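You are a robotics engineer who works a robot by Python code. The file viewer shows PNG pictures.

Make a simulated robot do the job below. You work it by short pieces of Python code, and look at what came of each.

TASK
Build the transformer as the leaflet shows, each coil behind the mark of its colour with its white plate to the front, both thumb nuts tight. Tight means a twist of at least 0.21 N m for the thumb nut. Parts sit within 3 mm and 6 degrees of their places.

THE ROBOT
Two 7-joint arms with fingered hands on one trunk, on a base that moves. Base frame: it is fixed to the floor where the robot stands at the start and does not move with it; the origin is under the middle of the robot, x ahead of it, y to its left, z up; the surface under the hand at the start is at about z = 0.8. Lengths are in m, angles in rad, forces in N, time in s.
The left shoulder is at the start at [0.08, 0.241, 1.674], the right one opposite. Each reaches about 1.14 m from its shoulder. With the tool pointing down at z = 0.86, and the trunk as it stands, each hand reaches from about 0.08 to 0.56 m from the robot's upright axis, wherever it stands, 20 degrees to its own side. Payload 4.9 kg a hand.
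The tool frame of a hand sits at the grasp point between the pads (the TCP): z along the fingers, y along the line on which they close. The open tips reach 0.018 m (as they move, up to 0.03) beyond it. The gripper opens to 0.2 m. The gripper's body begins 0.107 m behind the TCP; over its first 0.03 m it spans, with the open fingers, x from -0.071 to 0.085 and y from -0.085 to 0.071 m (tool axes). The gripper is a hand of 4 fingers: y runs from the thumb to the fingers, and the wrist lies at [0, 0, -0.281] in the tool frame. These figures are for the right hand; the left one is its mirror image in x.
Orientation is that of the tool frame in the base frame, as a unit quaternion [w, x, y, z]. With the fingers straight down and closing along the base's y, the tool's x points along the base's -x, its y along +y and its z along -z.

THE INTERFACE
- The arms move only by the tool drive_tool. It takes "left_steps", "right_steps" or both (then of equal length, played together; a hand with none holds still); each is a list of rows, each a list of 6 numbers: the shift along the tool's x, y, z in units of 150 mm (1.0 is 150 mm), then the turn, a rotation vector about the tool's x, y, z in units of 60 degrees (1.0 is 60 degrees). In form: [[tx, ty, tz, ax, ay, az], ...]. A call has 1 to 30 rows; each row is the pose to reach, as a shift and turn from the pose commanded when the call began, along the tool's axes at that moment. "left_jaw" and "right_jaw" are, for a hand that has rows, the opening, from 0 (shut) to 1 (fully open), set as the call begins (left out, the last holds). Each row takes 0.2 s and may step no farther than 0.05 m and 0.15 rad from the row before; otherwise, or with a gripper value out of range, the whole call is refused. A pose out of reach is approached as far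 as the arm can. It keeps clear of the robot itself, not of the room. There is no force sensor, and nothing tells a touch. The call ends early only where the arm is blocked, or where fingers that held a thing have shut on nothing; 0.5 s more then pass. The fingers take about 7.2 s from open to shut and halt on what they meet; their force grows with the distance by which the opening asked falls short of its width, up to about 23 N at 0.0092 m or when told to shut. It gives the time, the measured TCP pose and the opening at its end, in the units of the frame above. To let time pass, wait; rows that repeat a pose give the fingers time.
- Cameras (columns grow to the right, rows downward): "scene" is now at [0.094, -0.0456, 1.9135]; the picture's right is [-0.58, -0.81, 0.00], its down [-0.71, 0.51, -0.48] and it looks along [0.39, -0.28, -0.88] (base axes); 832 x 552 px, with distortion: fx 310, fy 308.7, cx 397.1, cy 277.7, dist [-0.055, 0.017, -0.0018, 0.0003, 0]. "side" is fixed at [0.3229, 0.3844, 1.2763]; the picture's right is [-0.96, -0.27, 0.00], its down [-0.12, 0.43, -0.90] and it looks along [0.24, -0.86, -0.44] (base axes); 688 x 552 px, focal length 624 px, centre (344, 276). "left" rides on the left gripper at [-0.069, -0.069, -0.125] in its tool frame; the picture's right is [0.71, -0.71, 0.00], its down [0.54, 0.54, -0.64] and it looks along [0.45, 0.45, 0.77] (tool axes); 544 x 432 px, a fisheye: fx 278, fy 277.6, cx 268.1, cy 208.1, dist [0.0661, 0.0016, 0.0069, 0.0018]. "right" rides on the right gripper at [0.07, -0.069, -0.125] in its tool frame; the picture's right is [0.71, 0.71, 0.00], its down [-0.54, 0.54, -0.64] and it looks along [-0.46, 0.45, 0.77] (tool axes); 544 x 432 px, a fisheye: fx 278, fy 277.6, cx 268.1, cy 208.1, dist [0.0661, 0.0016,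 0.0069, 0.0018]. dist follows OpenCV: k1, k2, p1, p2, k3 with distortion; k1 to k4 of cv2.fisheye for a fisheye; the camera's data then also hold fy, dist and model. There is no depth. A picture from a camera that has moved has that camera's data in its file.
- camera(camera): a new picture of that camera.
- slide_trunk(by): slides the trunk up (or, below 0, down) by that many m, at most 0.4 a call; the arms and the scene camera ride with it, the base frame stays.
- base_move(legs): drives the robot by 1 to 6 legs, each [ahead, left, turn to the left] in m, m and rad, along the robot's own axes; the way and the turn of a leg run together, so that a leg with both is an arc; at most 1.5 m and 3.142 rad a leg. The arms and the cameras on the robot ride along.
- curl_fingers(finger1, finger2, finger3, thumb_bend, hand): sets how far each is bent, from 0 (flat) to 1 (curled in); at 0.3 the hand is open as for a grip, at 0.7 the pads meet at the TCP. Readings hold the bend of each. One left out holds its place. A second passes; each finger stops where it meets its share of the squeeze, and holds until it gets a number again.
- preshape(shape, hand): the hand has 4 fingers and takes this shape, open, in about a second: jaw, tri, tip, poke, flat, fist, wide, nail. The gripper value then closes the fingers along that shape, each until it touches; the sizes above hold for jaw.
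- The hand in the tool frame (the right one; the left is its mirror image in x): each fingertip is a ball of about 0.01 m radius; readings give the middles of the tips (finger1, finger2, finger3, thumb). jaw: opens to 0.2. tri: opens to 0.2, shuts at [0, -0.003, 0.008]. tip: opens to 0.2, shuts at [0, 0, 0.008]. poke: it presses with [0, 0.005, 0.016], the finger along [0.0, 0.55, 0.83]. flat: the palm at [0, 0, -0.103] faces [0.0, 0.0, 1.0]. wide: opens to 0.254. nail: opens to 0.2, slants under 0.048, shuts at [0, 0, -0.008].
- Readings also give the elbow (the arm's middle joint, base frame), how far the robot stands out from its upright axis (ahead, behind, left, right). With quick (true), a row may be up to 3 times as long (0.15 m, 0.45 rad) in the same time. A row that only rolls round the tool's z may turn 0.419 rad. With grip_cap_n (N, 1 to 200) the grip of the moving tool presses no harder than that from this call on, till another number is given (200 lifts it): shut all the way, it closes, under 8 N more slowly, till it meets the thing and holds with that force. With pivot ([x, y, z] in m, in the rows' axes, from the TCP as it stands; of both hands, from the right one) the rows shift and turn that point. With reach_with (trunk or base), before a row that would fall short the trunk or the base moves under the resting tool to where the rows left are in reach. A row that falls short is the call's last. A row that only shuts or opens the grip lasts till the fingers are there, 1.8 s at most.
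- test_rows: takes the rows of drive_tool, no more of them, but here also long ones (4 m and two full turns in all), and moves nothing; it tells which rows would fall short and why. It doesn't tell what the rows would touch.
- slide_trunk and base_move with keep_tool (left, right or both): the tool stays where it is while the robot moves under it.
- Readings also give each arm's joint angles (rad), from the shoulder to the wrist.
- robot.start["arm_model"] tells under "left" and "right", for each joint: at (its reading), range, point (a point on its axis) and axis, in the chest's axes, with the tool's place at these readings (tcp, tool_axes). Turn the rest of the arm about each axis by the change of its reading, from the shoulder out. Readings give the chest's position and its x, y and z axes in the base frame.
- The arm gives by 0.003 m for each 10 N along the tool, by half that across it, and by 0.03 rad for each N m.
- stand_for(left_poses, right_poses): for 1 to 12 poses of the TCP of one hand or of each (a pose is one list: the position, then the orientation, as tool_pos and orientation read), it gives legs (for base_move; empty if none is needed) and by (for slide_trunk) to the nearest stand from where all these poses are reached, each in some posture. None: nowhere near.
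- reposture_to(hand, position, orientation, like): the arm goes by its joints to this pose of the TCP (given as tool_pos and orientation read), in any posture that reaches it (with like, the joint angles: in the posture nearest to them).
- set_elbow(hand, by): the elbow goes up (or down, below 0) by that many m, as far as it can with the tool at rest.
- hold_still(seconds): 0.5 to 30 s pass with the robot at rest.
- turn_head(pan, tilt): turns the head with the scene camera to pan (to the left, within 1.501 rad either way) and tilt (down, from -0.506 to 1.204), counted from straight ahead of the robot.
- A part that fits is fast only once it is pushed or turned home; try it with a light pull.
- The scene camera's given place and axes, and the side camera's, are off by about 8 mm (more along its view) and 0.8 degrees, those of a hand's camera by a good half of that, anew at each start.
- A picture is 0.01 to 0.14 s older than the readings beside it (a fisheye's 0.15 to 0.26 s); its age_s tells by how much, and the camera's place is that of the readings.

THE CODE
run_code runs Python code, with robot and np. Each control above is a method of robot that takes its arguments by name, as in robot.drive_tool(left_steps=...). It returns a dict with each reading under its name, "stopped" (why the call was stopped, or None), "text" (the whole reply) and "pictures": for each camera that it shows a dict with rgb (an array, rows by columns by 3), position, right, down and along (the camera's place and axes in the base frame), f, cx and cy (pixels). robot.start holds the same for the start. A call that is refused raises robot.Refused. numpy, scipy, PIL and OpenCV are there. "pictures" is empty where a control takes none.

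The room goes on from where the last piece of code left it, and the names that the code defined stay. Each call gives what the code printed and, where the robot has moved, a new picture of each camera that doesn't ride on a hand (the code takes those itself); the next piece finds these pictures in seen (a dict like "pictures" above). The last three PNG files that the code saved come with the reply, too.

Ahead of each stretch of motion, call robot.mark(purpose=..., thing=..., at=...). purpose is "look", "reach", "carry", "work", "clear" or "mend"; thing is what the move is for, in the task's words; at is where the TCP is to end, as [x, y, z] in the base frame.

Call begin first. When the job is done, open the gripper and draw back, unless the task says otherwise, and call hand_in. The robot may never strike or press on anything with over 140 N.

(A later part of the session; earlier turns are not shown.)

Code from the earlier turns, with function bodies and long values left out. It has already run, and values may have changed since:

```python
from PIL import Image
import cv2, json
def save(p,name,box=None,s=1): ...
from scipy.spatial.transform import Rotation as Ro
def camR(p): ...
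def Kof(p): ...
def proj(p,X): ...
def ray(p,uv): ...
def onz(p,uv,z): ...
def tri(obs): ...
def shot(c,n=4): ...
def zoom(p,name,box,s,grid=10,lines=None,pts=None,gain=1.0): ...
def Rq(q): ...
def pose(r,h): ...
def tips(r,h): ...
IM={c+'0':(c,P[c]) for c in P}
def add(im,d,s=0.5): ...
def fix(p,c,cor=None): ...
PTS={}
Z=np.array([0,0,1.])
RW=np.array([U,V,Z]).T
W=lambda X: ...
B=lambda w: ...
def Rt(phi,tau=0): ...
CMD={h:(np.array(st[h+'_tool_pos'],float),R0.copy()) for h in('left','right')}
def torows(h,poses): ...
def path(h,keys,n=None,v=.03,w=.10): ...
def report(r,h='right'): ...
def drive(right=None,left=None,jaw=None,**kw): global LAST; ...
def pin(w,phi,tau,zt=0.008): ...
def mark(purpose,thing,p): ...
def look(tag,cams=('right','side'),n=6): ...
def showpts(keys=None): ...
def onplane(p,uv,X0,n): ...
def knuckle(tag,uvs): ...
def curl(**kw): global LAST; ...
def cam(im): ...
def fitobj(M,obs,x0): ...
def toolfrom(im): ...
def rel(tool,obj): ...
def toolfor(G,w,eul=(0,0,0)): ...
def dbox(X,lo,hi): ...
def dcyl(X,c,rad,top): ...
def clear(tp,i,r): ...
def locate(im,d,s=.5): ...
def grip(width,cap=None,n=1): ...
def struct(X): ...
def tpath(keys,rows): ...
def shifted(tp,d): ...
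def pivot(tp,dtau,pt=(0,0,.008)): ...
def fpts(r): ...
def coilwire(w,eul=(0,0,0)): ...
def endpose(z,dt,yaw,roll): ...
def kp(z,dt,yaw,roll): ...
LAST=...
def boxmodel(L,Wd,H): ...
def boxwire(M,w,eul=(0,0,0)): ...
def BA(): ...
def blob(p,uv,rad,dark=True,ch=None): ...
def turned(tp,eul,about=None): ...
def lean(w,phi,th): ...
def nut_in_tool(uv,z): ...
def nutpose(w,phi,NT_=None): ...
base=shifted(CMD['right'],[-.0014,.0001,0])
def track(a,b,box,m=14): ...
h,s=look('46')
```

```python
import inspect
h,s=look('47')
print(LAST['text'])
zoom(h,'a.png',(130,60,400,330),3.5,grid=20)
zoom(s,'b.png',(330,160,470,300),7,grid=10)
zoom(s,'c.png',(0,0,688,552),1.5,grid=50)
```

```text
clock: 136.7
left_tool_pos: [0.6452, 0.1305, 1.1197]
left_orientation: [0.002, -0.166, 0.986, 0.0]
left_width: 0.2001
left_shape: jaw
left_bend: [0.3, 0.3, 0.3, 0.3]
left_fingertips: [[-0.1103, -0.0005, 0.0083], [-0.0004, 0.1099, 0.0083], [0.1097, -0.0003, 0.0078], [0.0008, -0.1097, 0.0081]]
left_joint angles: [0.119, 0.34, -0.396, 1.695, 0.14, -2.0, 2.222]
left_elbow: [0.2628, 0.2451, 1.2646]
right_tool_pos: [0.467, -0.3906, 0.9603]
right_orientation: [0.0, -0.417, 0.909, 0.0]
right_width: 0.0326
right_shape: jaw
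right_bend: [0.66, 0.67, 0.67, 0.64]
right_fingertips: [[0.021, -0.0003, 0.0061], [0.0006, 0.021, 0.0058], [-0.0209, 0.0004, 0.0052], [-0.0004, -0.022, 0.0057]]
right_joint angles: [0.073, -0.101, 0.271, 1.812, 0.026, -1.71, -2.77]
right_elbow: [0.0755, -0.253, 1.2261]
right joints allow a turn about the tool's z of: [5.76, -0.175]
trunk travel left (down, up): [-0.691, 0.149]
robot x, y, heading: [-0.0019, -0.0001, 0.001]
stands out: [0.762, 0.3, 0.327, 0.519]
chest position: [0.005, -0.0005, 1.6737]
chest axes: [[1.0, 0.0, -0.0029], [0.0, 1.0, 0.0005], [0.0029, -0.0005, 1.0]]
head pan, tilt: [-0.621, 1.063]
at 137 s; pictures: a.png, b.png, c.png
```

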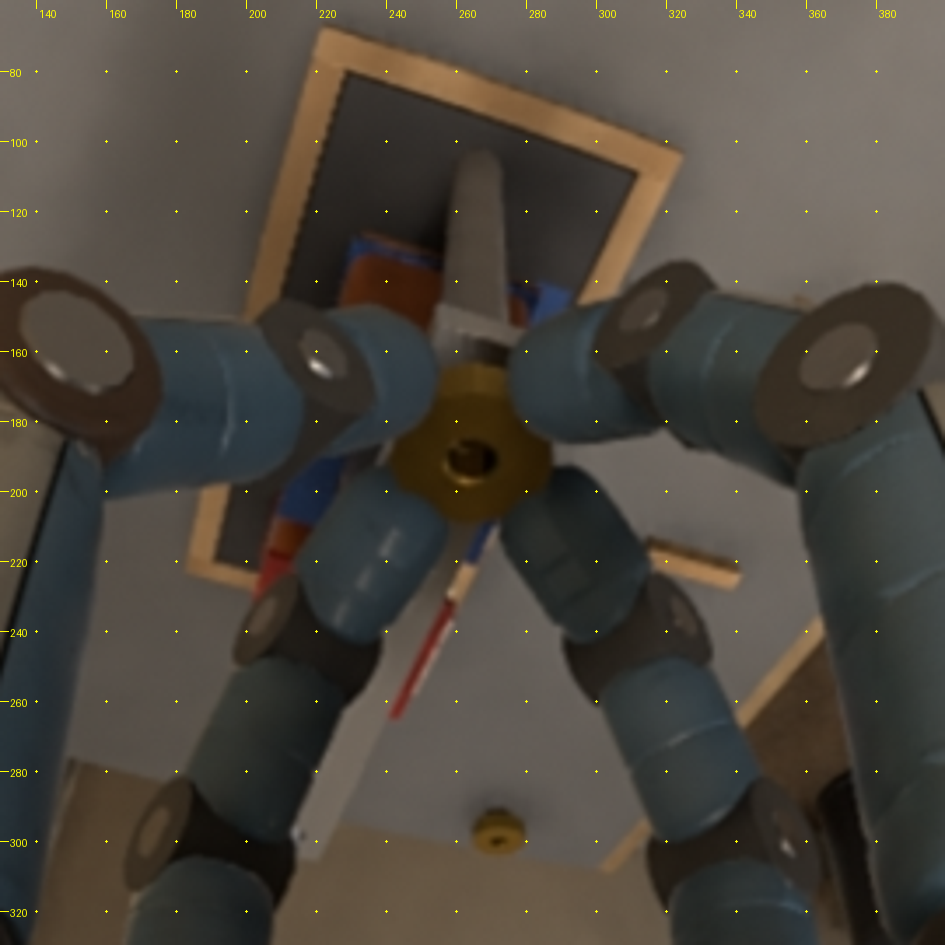

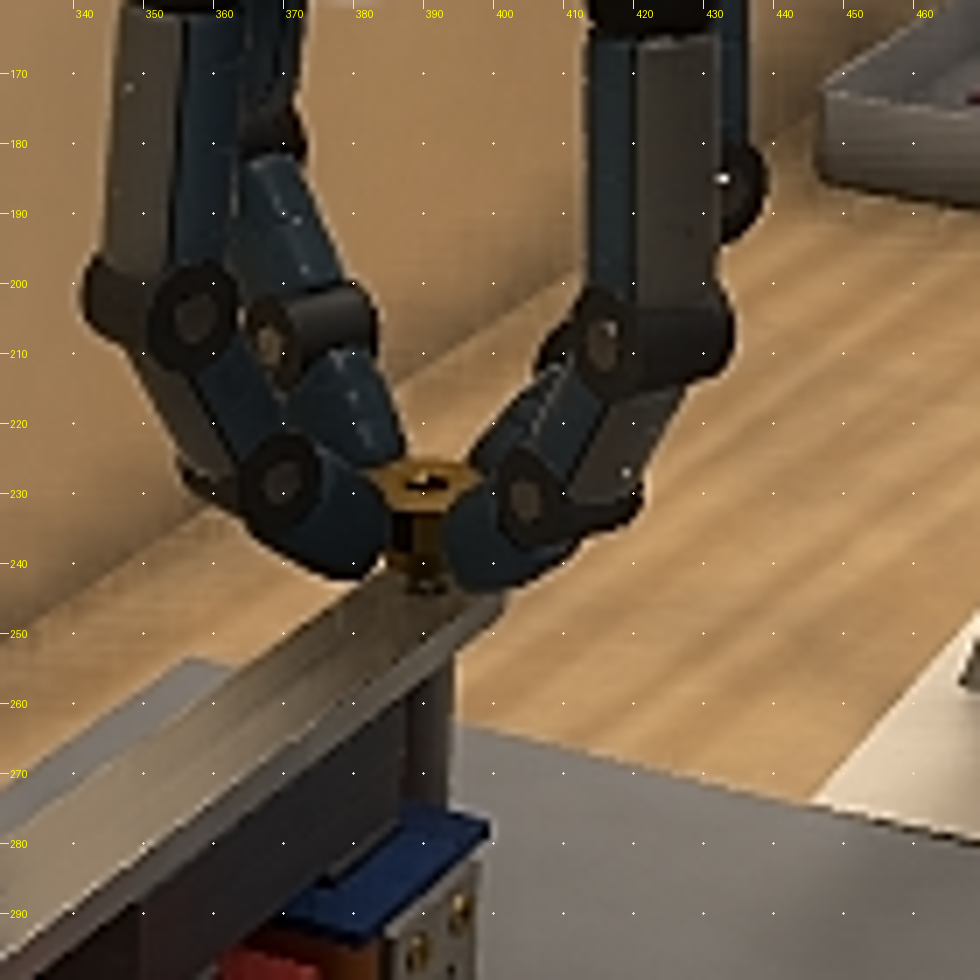

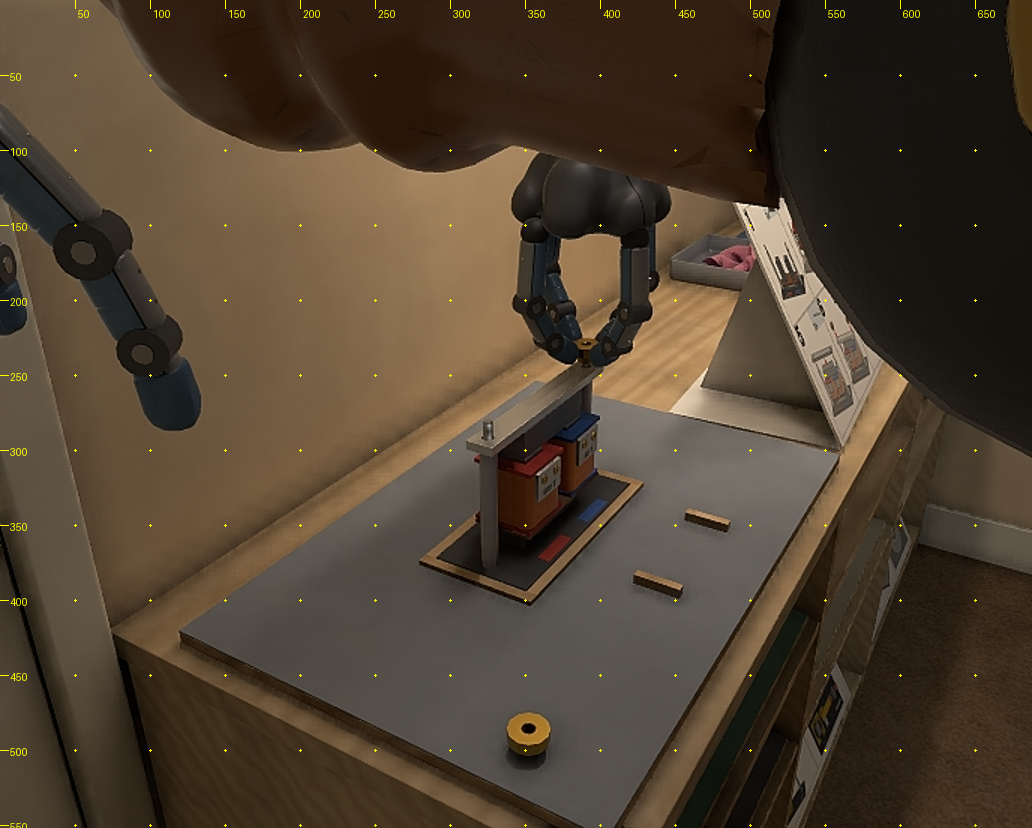

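```python
def prof(total,vmax=0.38,ramp=3):
    # trapezoid profile, fractions 0..1
    A=abs(total); n=2*ramp-1
    while True:
        v=np.minimum(1,np.minimum(np.arange(1,n+1),np.arange(n,0,-1))/ramp)
        if A/v.sum()<=vmax: break
        n+=1
    return np.cumsum(v)/v.sum()
def roll(deg,dz=0.0,c=(0,-0.001),vmax=0.38,jaw=None,dxy=(0,0),fr=None,**kw):
    """deg>0: clockwise seen from above (about tool +z); dz>0: down"""
    global LAST
    th=np.radians(deg); c3=np.array([c[0],c[1],0.]); t0,Rc=CMD['right']
    d3=Rc.T@RW@np.array([dxy[0],dxy[1],-dz])
    rows=[]
    for f in (prof(th,vmax) if fr is None else fr):
        Rz=Ro.from_rotvec([0,0,th*f]).as_matrix(); sh=c3-Rz@c3+d3*f
        rows.append([float(x) for x in np.r_[sh/.15,0,0,th*f/(np.pi/3)]])
    a=dict(right_steps=rows)
    if jaw is not None: a['right_jaw']=float(jaw)
    r=robot.drive_tool(**a,**kw); LAST=r
    CMD['right']=(t0+Rc@sh,Rc@Rz); print(len(rows),'rows'); report(r)
    print('  allow',r["right joints allow a turn about the tool's z of"])
    if r['stopped']: print(r['text'])
    return r
mark('work','thumb nut',CMD['right'])
try:
    r=roll(310,0.0,vmax=0.33)
except robot.Refused as e: print('refused',e)
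h,s=look('48')
zoom(h,'a.png',(130,60,400,330),3.5,grid=20)
zoom(s,'b.png',(330,160,470,300),7,grid=10)
```

```text
19 rows
stopped None t 140.9 | W [ 0.0811 -0.0007  0.9589] err mm [0.9634 1.8039 1.6   ] rot err deg [ 0.0957  0.2082 -0.3009]
  width 0.0327 bend [0.66, 0.67, 0.67, 0.64] tips [[0.021, -0.0003, 0.0061], [0.0006, 0.021, 0.0058], [-0.0209, 0.0004, 0.0052], [-0.0004, -0.022, 0.0057]] q [0.36, -0.098, 0.012, 1.812, 0.003, -1.71, 2.611] elbow [ 0.0375 -0.4197  1.2243]
  allow [0.349, -5.585]
at 141 s; pictures: scene, side, a.png, b.png
```

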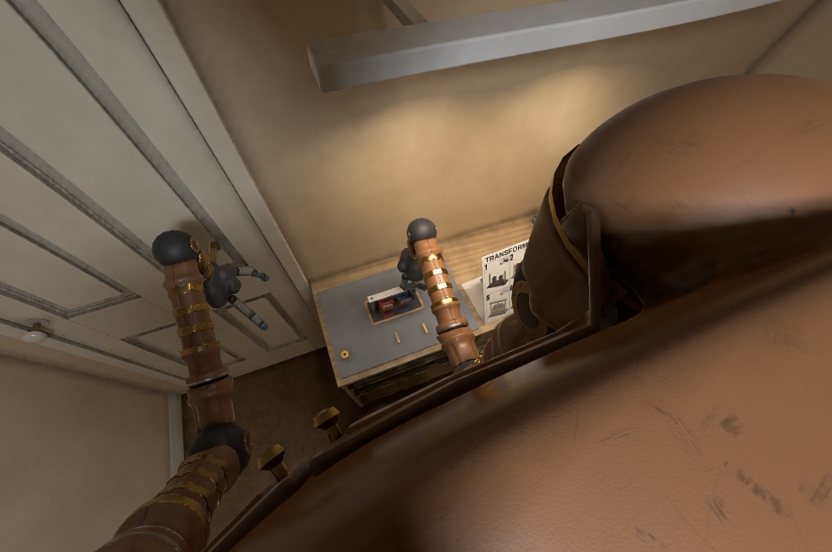

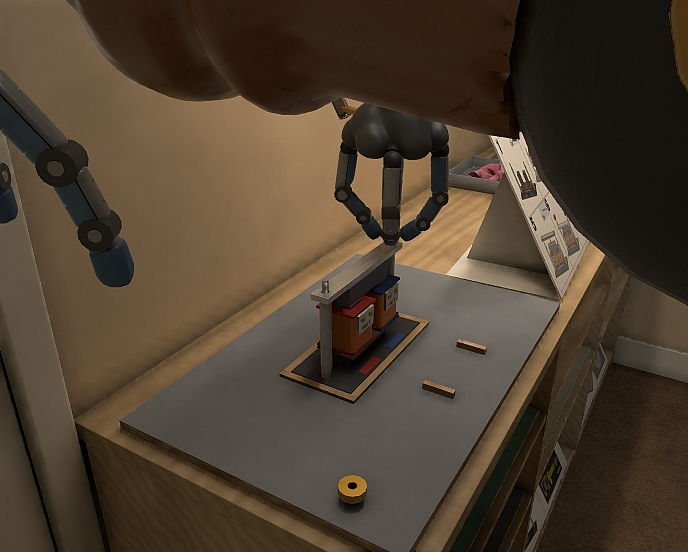

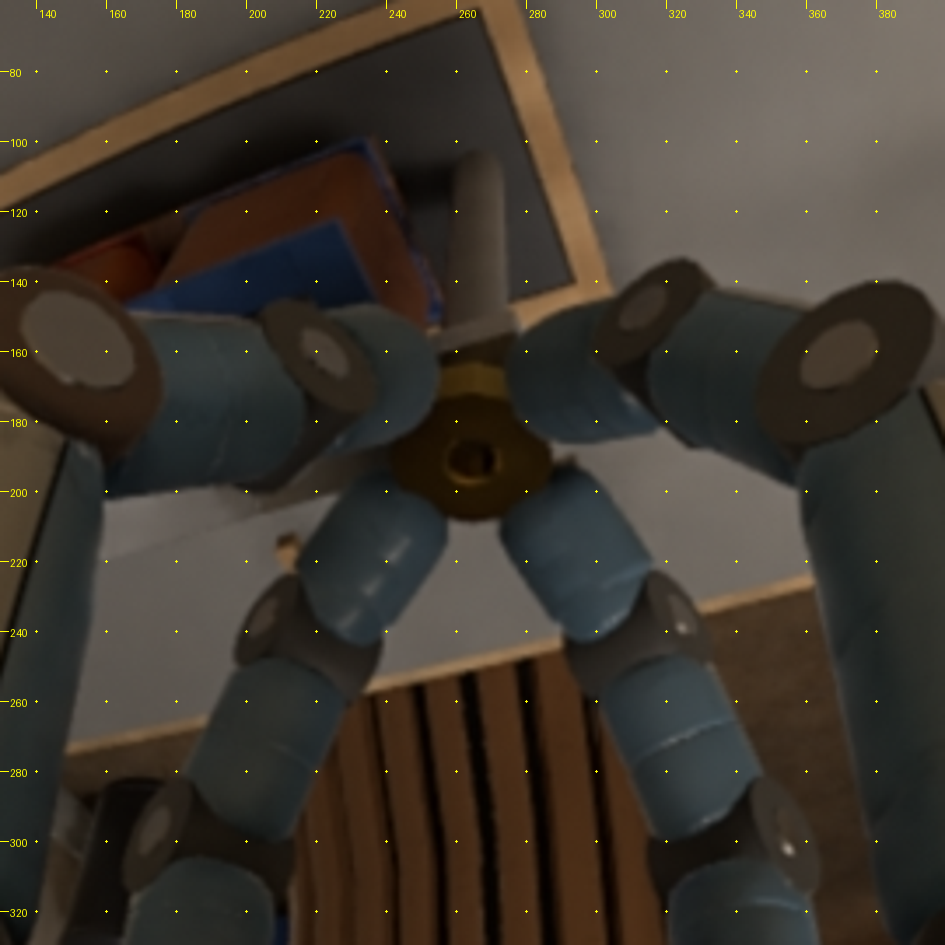

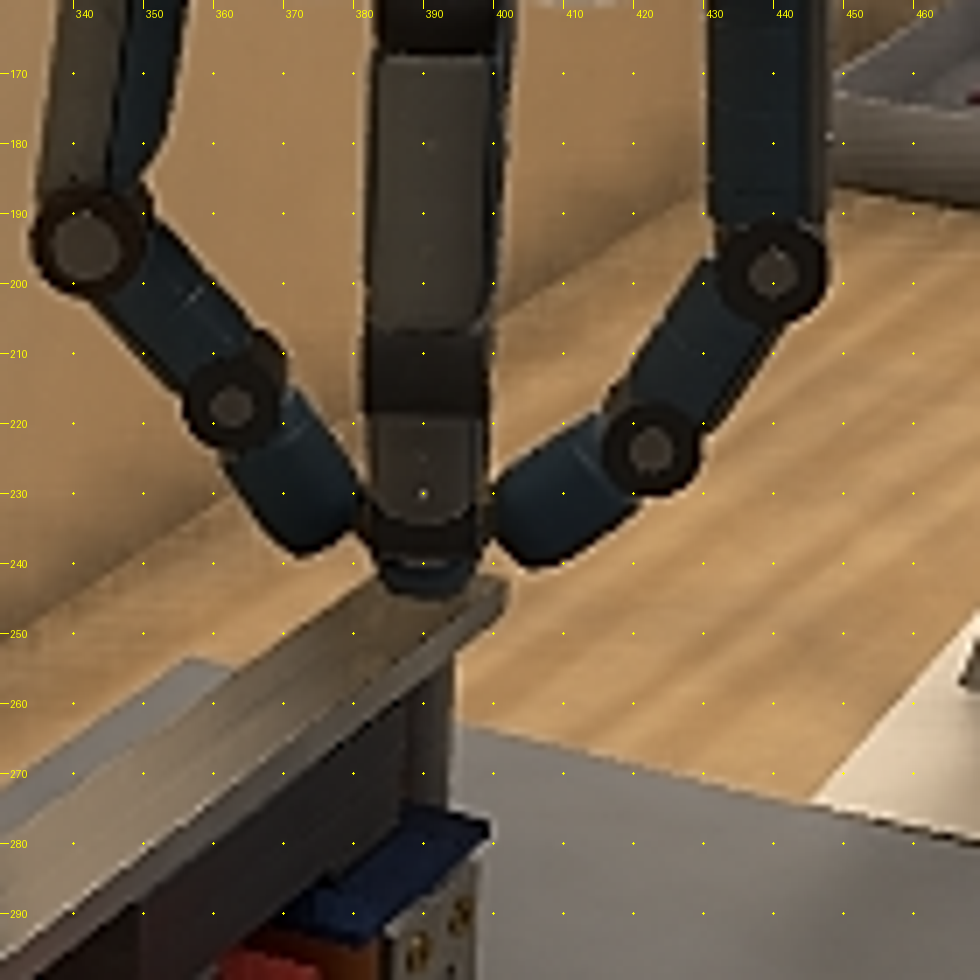

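```python
def pair(tags,cam_,box,sc,name,gain=1.0):
    ims=[]
    for t in tags:
        zoom(IM[cam_+t][1],'tmp_.png',box,sc,grid=10,gain=gain); ims.append(Image.open('tmp_.png').copy())
    o=Image.new('RGB',(sum(i.width for i in ims),ims[0].height)); x=0
    for i in ims: o.paste(i,(x,0)); x+=i.width
    import os; os.remove('tmp_.png'); o.save(name)
pair(['47','48'],'right',(230,150,300,220),10,'a.png',2.5)
print(track('side47','side48',(280,340,400,405)),track('side47','side48',(310,275,345,310)))
```

```text
(0.0, 0.0, 1.0) (0.0, 0.0, 1.0)
at 141 s; pictures: a.png
```

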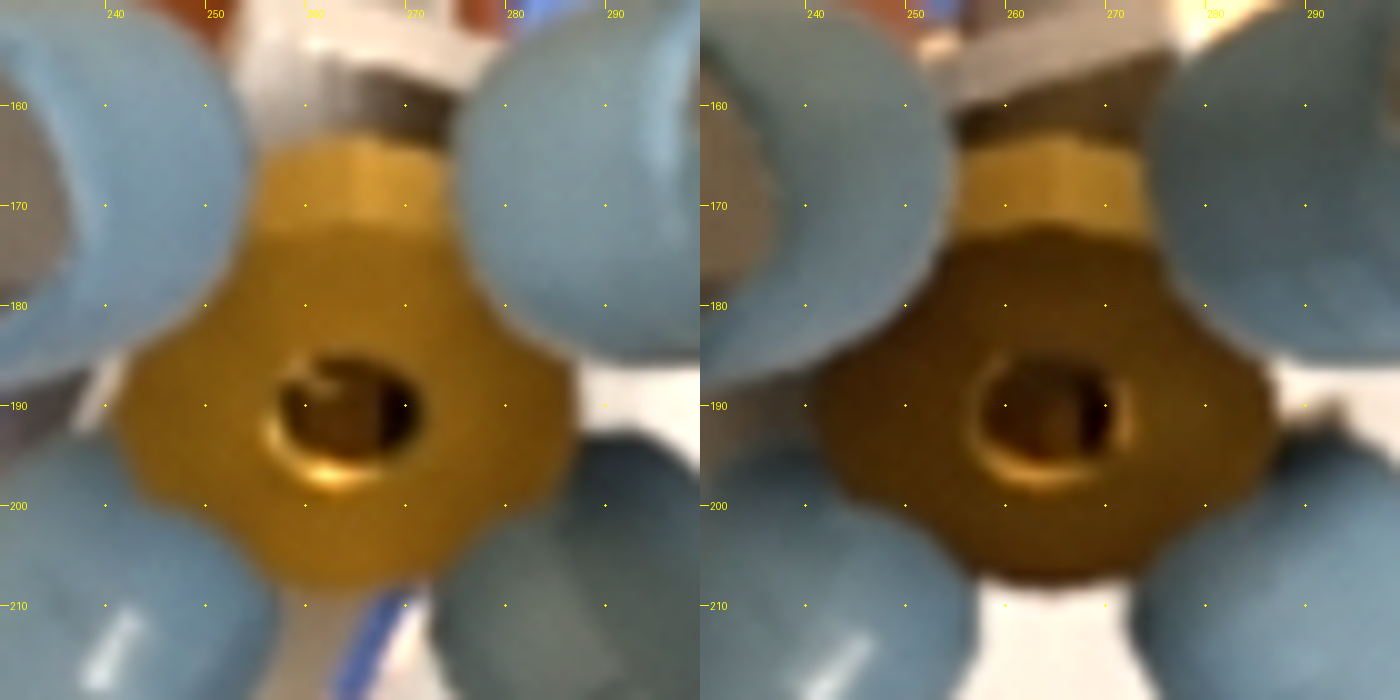

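```python
mark('work','thumb nut',CMD['right'])
grip(0.042)
r=roll(-300,-0.0013,vmax=0.40)
h,s=look('49')
pair(['47','49'],'side',(365,205,415,265),14,'a.png',1.6)
pair(['48','49'],'right',(230,150,300,220),10,'b.png',2.5)
```

```text
stopped None t 142.4 | W [ 0.0816 -0.0025  0.9584] err mm [ 1.4748 -0.026   1.1   ] rot err deg [-0.0084  0.256  -0.1394]
  width 0.0406 bend [0.62, 0.62, 0.62, 0.62] tips [[0.0301, -0.0002, 0.0082], [-0.0002, 0.0306, 0.0076], [-0.0291, 0.0007, 0.0076], [-0.0001, -0.0301, 0.0081]] q [0.361, -0.098, 0.014, 1.808, 0.005, -1.707, 2.604] elbow [ 0.0375 -0.4197  1.2243]
16 rows
stopped None t 146.1 | W [ 0.0802 -0.0012  0.9584] err mm [ 1.0503  1.2549 -0.2   ] rot err deg [ 0.3858 -0.1481  0.1317]
  width 0.0414 bend [0.62, 0.62, 0.62, 0.62] tips [[0.0301, -0.0002, 0.0082], [-0.0002, 0.0306, 0.0076], [-0.0301, 0.0, 0.0082], [-0.0007, -0.0306, 0.0075]] q [0.059, -0.106, 0.283, 1.812, 0.031, -1.703, -2.597] elbow [ 0.0519 -0.4237  1.2241]
  allow [5.585, -0.349]
at 146 s; pictures: scene, side, a.png, b.png
```

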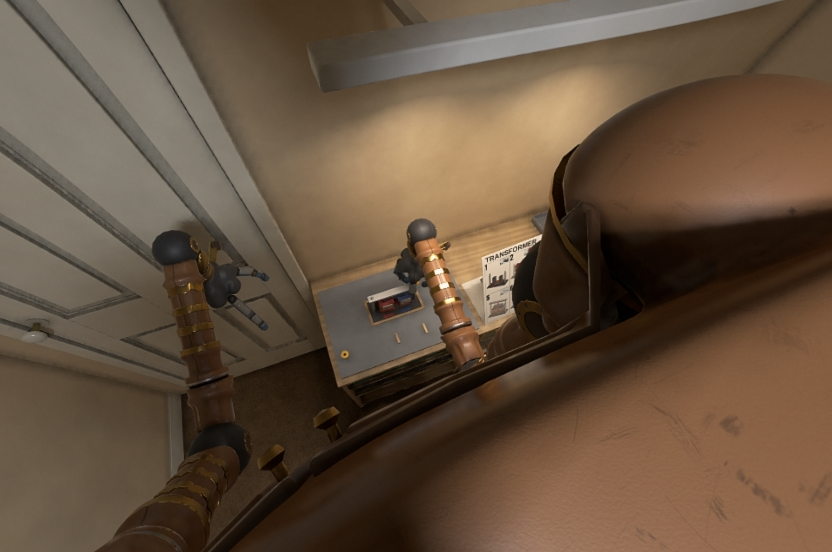

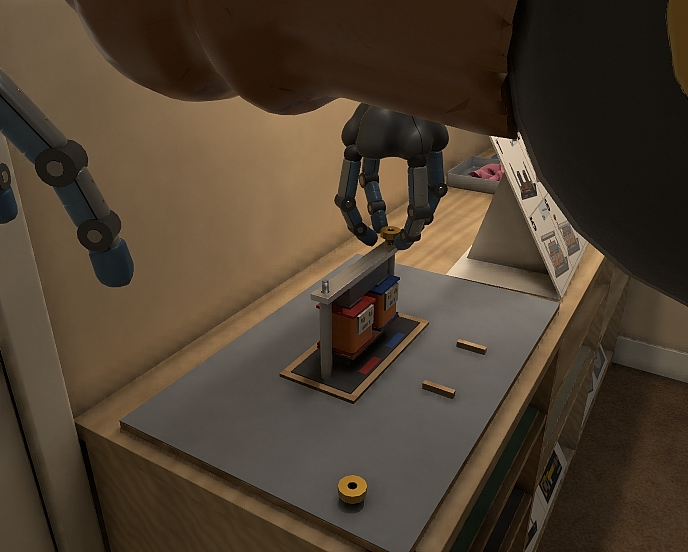

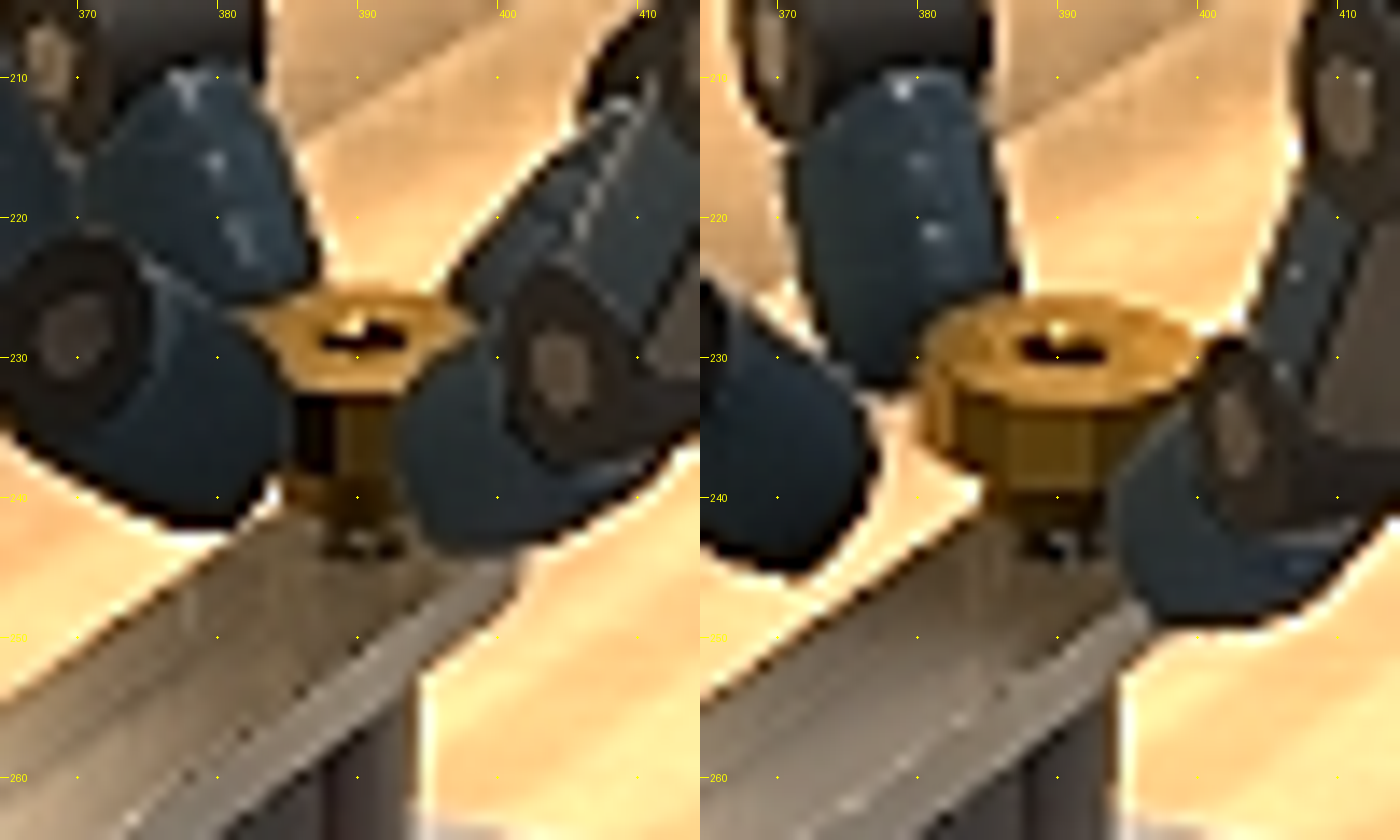

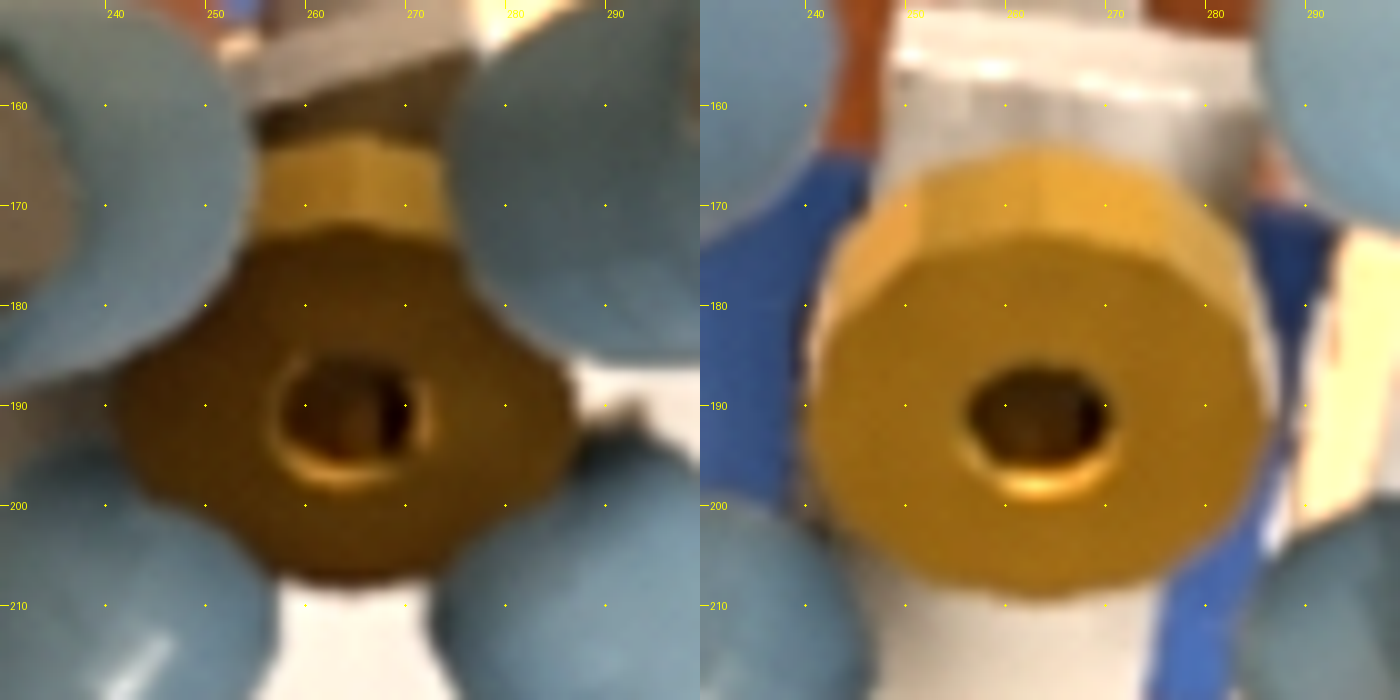

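```python
print(track('side47','side49',(386,226,395,232),m=4))
mark('work','thumb nut',shifted(CMD['right'],[0,0,-.001]))
grip(0.029)
h,s=look('50a')
r=roll(300,0.00104,vmax=0.36)
h,s=look('50')
pair(['50a','50'],'right',(230,150,300,220),10,'b.png',2.5)
```

```text
(0.25, 0.75, 0.82)
stopped None t 148.0 | W [ 0.0801 -0.001   0.9584] err mm [ 0.9002  1.4206 -0.2   ] rot err deg [ 0.3467  0.1052 -0.1227]
  width 0.0306 bend [0.66, 0.66, 0.66, 0.64] tips [[0.0223, -0.0005, 0.0074], [0.0001, 0.022, 0.0059], [-0.022, 0.0005, 0.0052], [-0.0008, -0.0236, 0.0075]] q [0.058, -0.106, 0.283, 1.813, 0.03, -1.702, -2.592] elbow [ 0.0534 -0.4189  1.2259]
17 rows
stopped None t 151.9 | W [ 0.0804 -0.0011  0.9583] err mm [0.2467 1.3959 0.74  ] rot err deg [-0.1041  0.0479  0.0221]
  width 0.0307 bend [0.65, 0.65, 0.65, 0.64] tips [[0.0228, 0.0005, 0.0083], [0.0002, 0.0236, 0.007], [-0.0228, -0.0009, 0.0069], [-0.0003, -0.0226, 0.0077]] q [0.347, -0.099, 0.023, 1.81, 0.003, -1.707, 2.608] elbow [ 0.0428 -0.4193  1.2252]
  allow [0.349, -5.585]
at 152 s; pictures: scene, side, b.png
```

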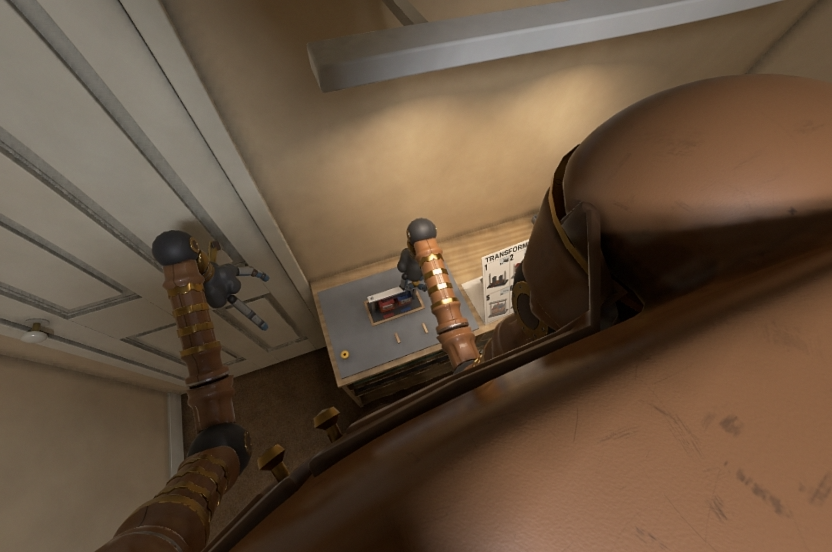

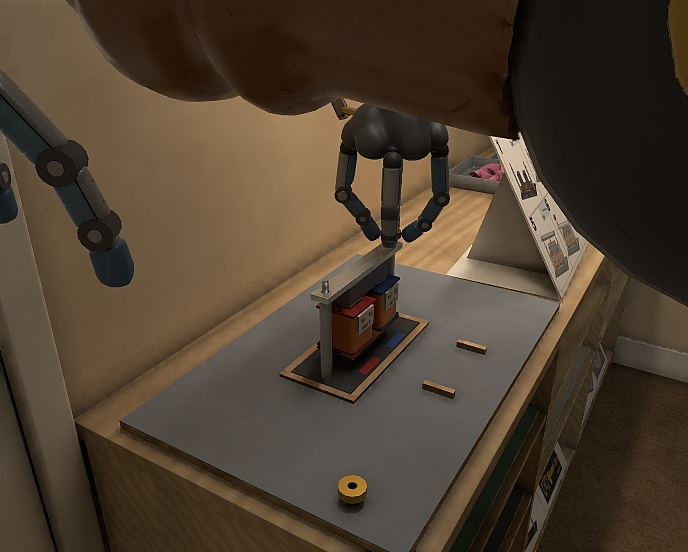

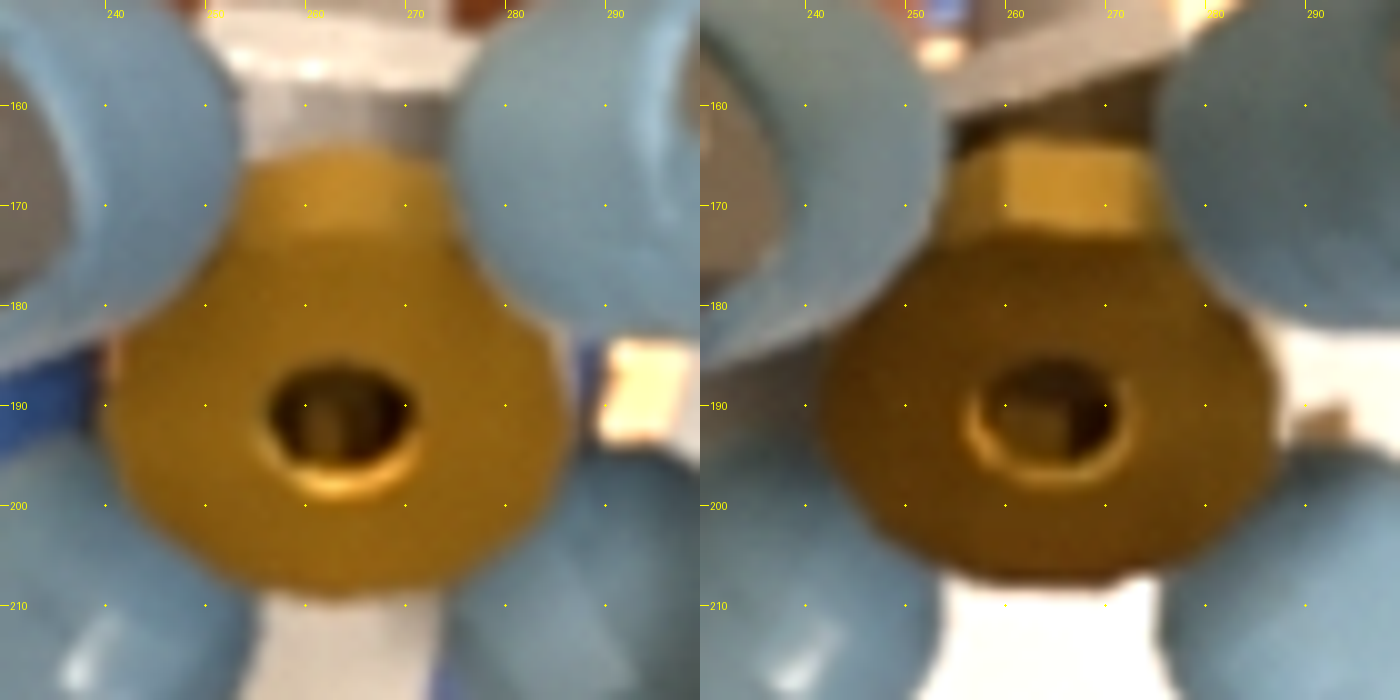

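```python
mark('work','thumb nut',CMD['right'])
grip(0.040)
r=roll(-300,0.0,vmax=0.41)
h,s=look('51')
pair(['49','51'],'side',(365,205,415,265),14,'a.png',1.6)
pair(['49','51'],'right',(230,150,300,220),10,'b.png',2.5)
print(track('side49','side51',(383,226,397,235),m=4))
```

```text
stopped None t 153.2 | W [ 0.0794 -0.0019  0.9594] err mm [-0.7744  0.5914  1.84  ] rot err deg [-0.1041  0.0479  0.271 ]
  width 0.0403 bend [0.62, 0.63, 0.62, 0.62] tips [[0.0291, 0.0002, 0.0084], [0.0, 0.029, 0.0078], [-0.0284, 0.0004, 0.0073], [0.0004, -0.029, 0.0083]] q [0.347, -0.099, 0.023, 1.808, 0.003, -1.707, 2.606] elbow [ 0.0428 -0.4193  1.2252]
15 rows
stopped None t 156.8 | W [ 0.0784 -0.0011  0.9586] err mm [-0.7215  1.2789  1.04  ] rot err deg [-0.1598  0.0273  0.1317]
  width 0.0411 bend [0.62, 0.63, 0.62, 0.62] tips [[0.0291, 0.0002, 0.0084], [0.0, 0.029, 0.0078], [-0.0284, 0.0004, 0.0073], [-0.0008, -0.0297, 0.0076]] q [0.045, -0.103, 0.291, 1.808, 0.031, -1.707, -2.594] elbow [ 0.0509 -0.4194  1.2236]
  allow [5.585, -0.349]
(-0.125, 0.75, 0.88)
at 157 s; pictures: scene, side, a.png, b.png
```

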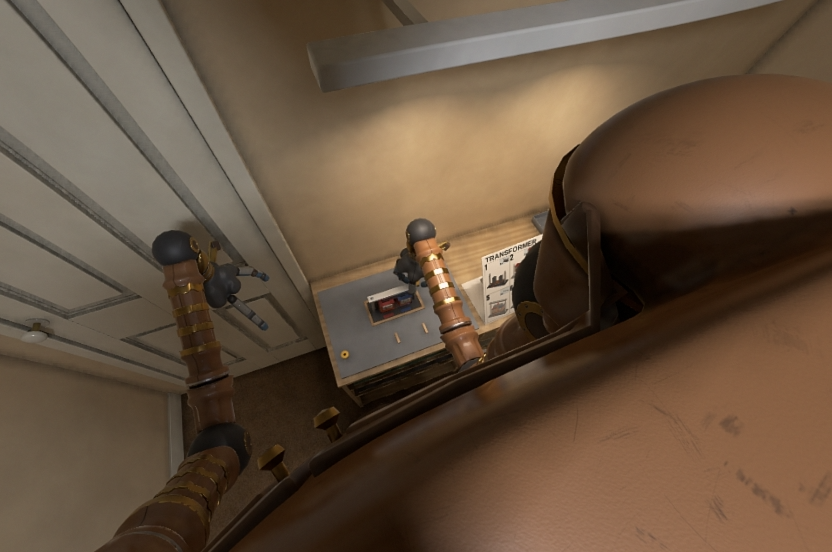

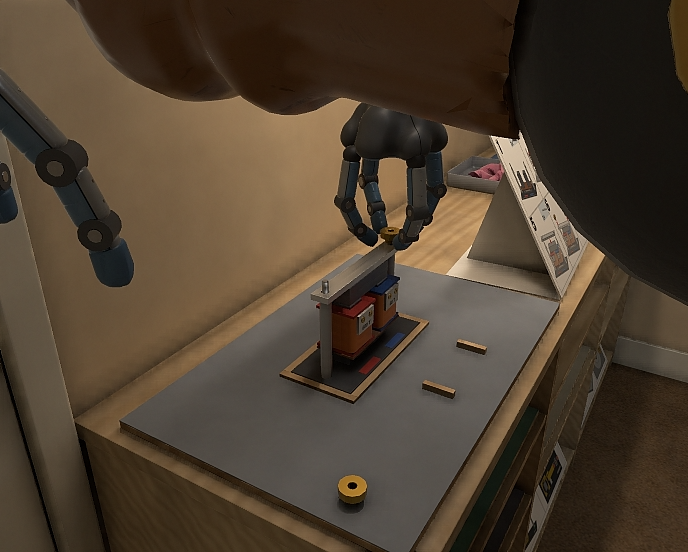

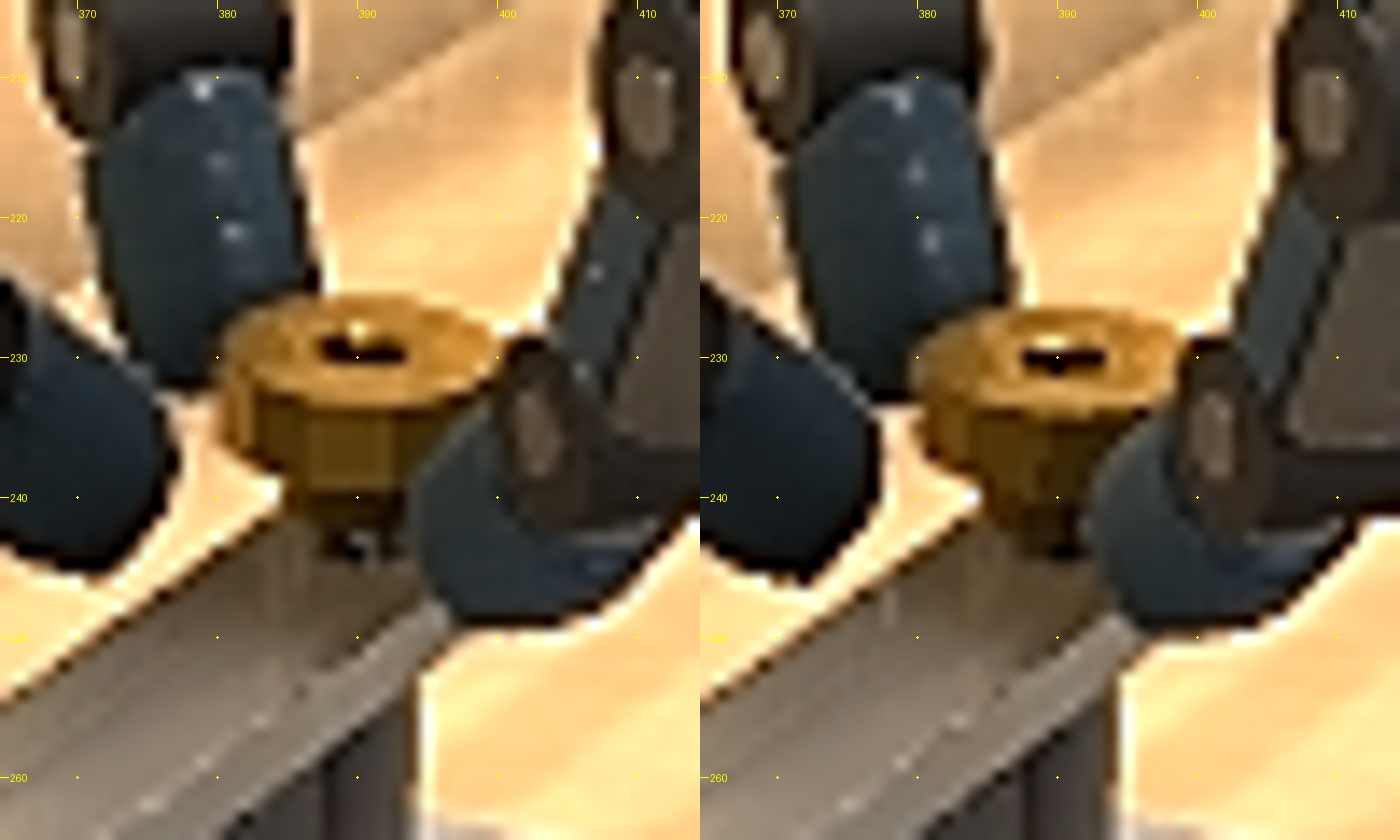

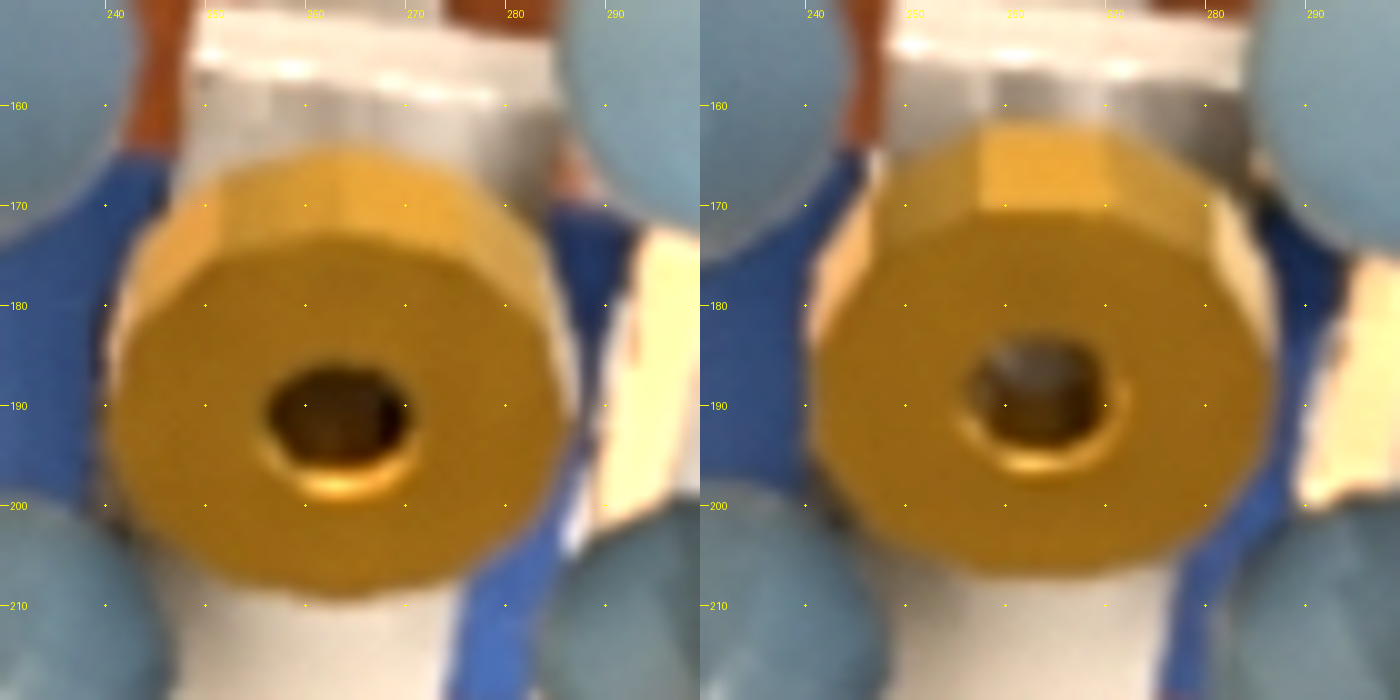

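```python
mark('work','thumb nut',shifted(CMD['right'],[0,0,-.001]))
grip(0.027)
h,s=look('52a')
r=roll(300,0.0009,vmax=0.36,dxy=(0.0004,0))
h,s=look('52')
pair(['52a','52'],'right',(230,150,300,220),10,'b.png',2.5)
```

```text
stopped None t 158.3 | W [ 0.0789 -0.0013  0.9582] err mm [-0.2555  1.0976  0.64  ] rot err deg [-0.0662  0.0935 -0.2307]
  width 0.0317 bend [0.65, 0.67, 0.67, 0.63] tips [[0.0221, -0.0002, 0.0071], [-0.0001, 0.0205, 0.0068], [-0.021, 0.0007, 0.0059], [0.0002, -0.0223, 0.007]] q [0.047, -0.103, 0.291, 1.806, 0.031, -1.707, -2.588] elbow [ 0.0509 -0.4194  1.2236]
17 rows
stopped None t 162.2 | W [ 0.0798 -0.0016  0.9566] err mm [-0.7467  0.9186 -0.06  ] rot err deg [-0.     -0.     -0.4624]
  width 0.0308 bend [0.66, 0.67, 0.67, 0.64] tips [[0.0221, -0.0002, 0.0071], [-0.0001, 0.0205, 0.0068], [-0.0199, 0.0002, 0.0063], [0.0002, -0.0223, 0.007]] q [0.337, -0.099, 0.031, 1.805, 0.005, -1.705, 2.616] elbow [ 0.0402 -0.4185  1.2242]
  allow [0.349, -5.585]
at 162 s; pictures: scene, side, b.png
```

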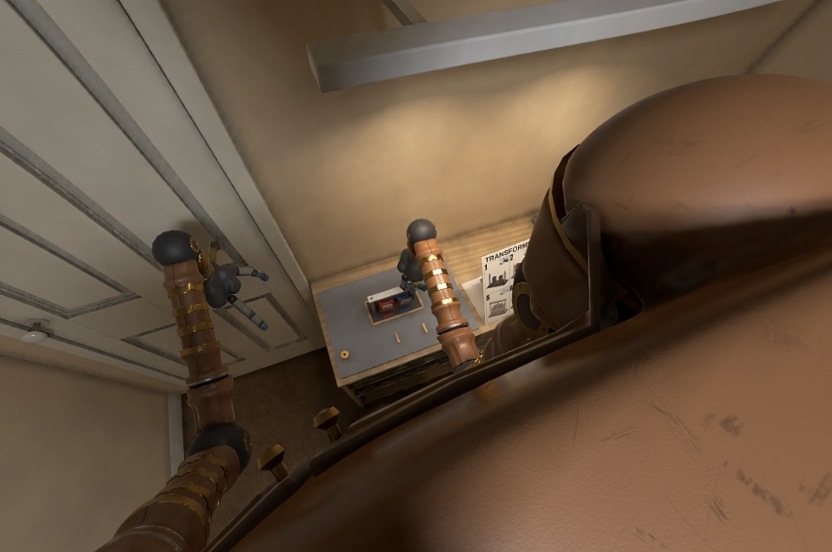

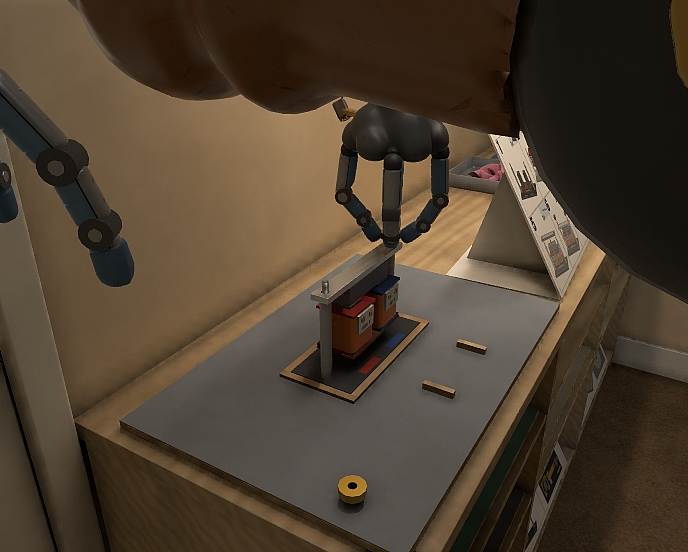

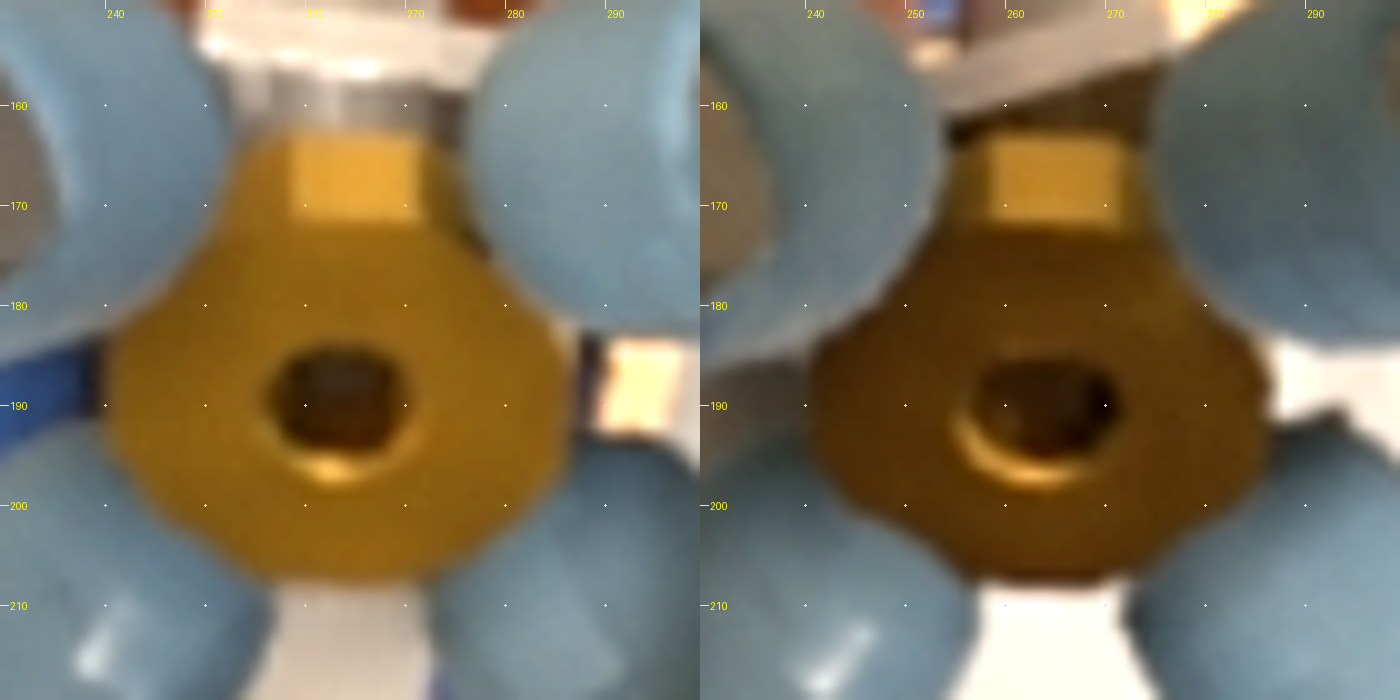

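```python
mark('work','thumb nut',CMD['right'])
grip(0.040)
r=roll(-300,0.0,vmax=0.41)
h,s=look('53')
pair(['51','53'],'side',(365,205,415,265),14,'a.png',1.6)
pair(['51','53'],'right',(230,150,300,220),10,'b.png',2.5)
print(track('side51','side53',(383,226,397,235),m=4),track('side49','side53',(383,226,397,235),m=4))
```

```text
stopped None t 163.7 | W [ 0.0795 -0.0012  0.9571] err mm [-1.047  1.25   0.44 ] rot err deg [0.0479 0.1041 0.0221]
  width 0.0392 bend [0.62, 0.62, 0.62, 0.62] tips [[0.03, 0.001, 0.0078], [-0.0003, 0.0287, 0.0082], [-0.0296, 0.0002, 0.0082], [-0.0011, -0.0293, 0.0079]] q [0.337, -0.099, 0.033, 1.806, 0.007, -1.705, 2.608] elbow [ 0.0402 -0.4185  1.2242]
15 rows
stopped None t 167.3 | W [ 0.079  -0.0021  0.957 ] err mm [-0.5365  0.3002  0.34  ] rot err deg [ 0.1208  0.2259 -0.1227]
  width 0.0393 bend [0.62, 0.62, 0.62, 0.62] tips [[0.03, 0.001, 0.0078], [-0.0003, 0.0287, 0.0082], [-0.0296, 0.0002, 0.0082], [-0.0011, -0.0293, 0.0079]] q [0.037, -0.105, 0.304, 1.808, 0.037, -1.703, -2.59] elbow [ 0.0516 -0.419   1.2232]
  allow [5.585, -0.349]
(0.25, 0.875, 0.91) (0.0, 1.375, 0.88)
at 167 s; pictures: scene, side, a.png, b.png
```

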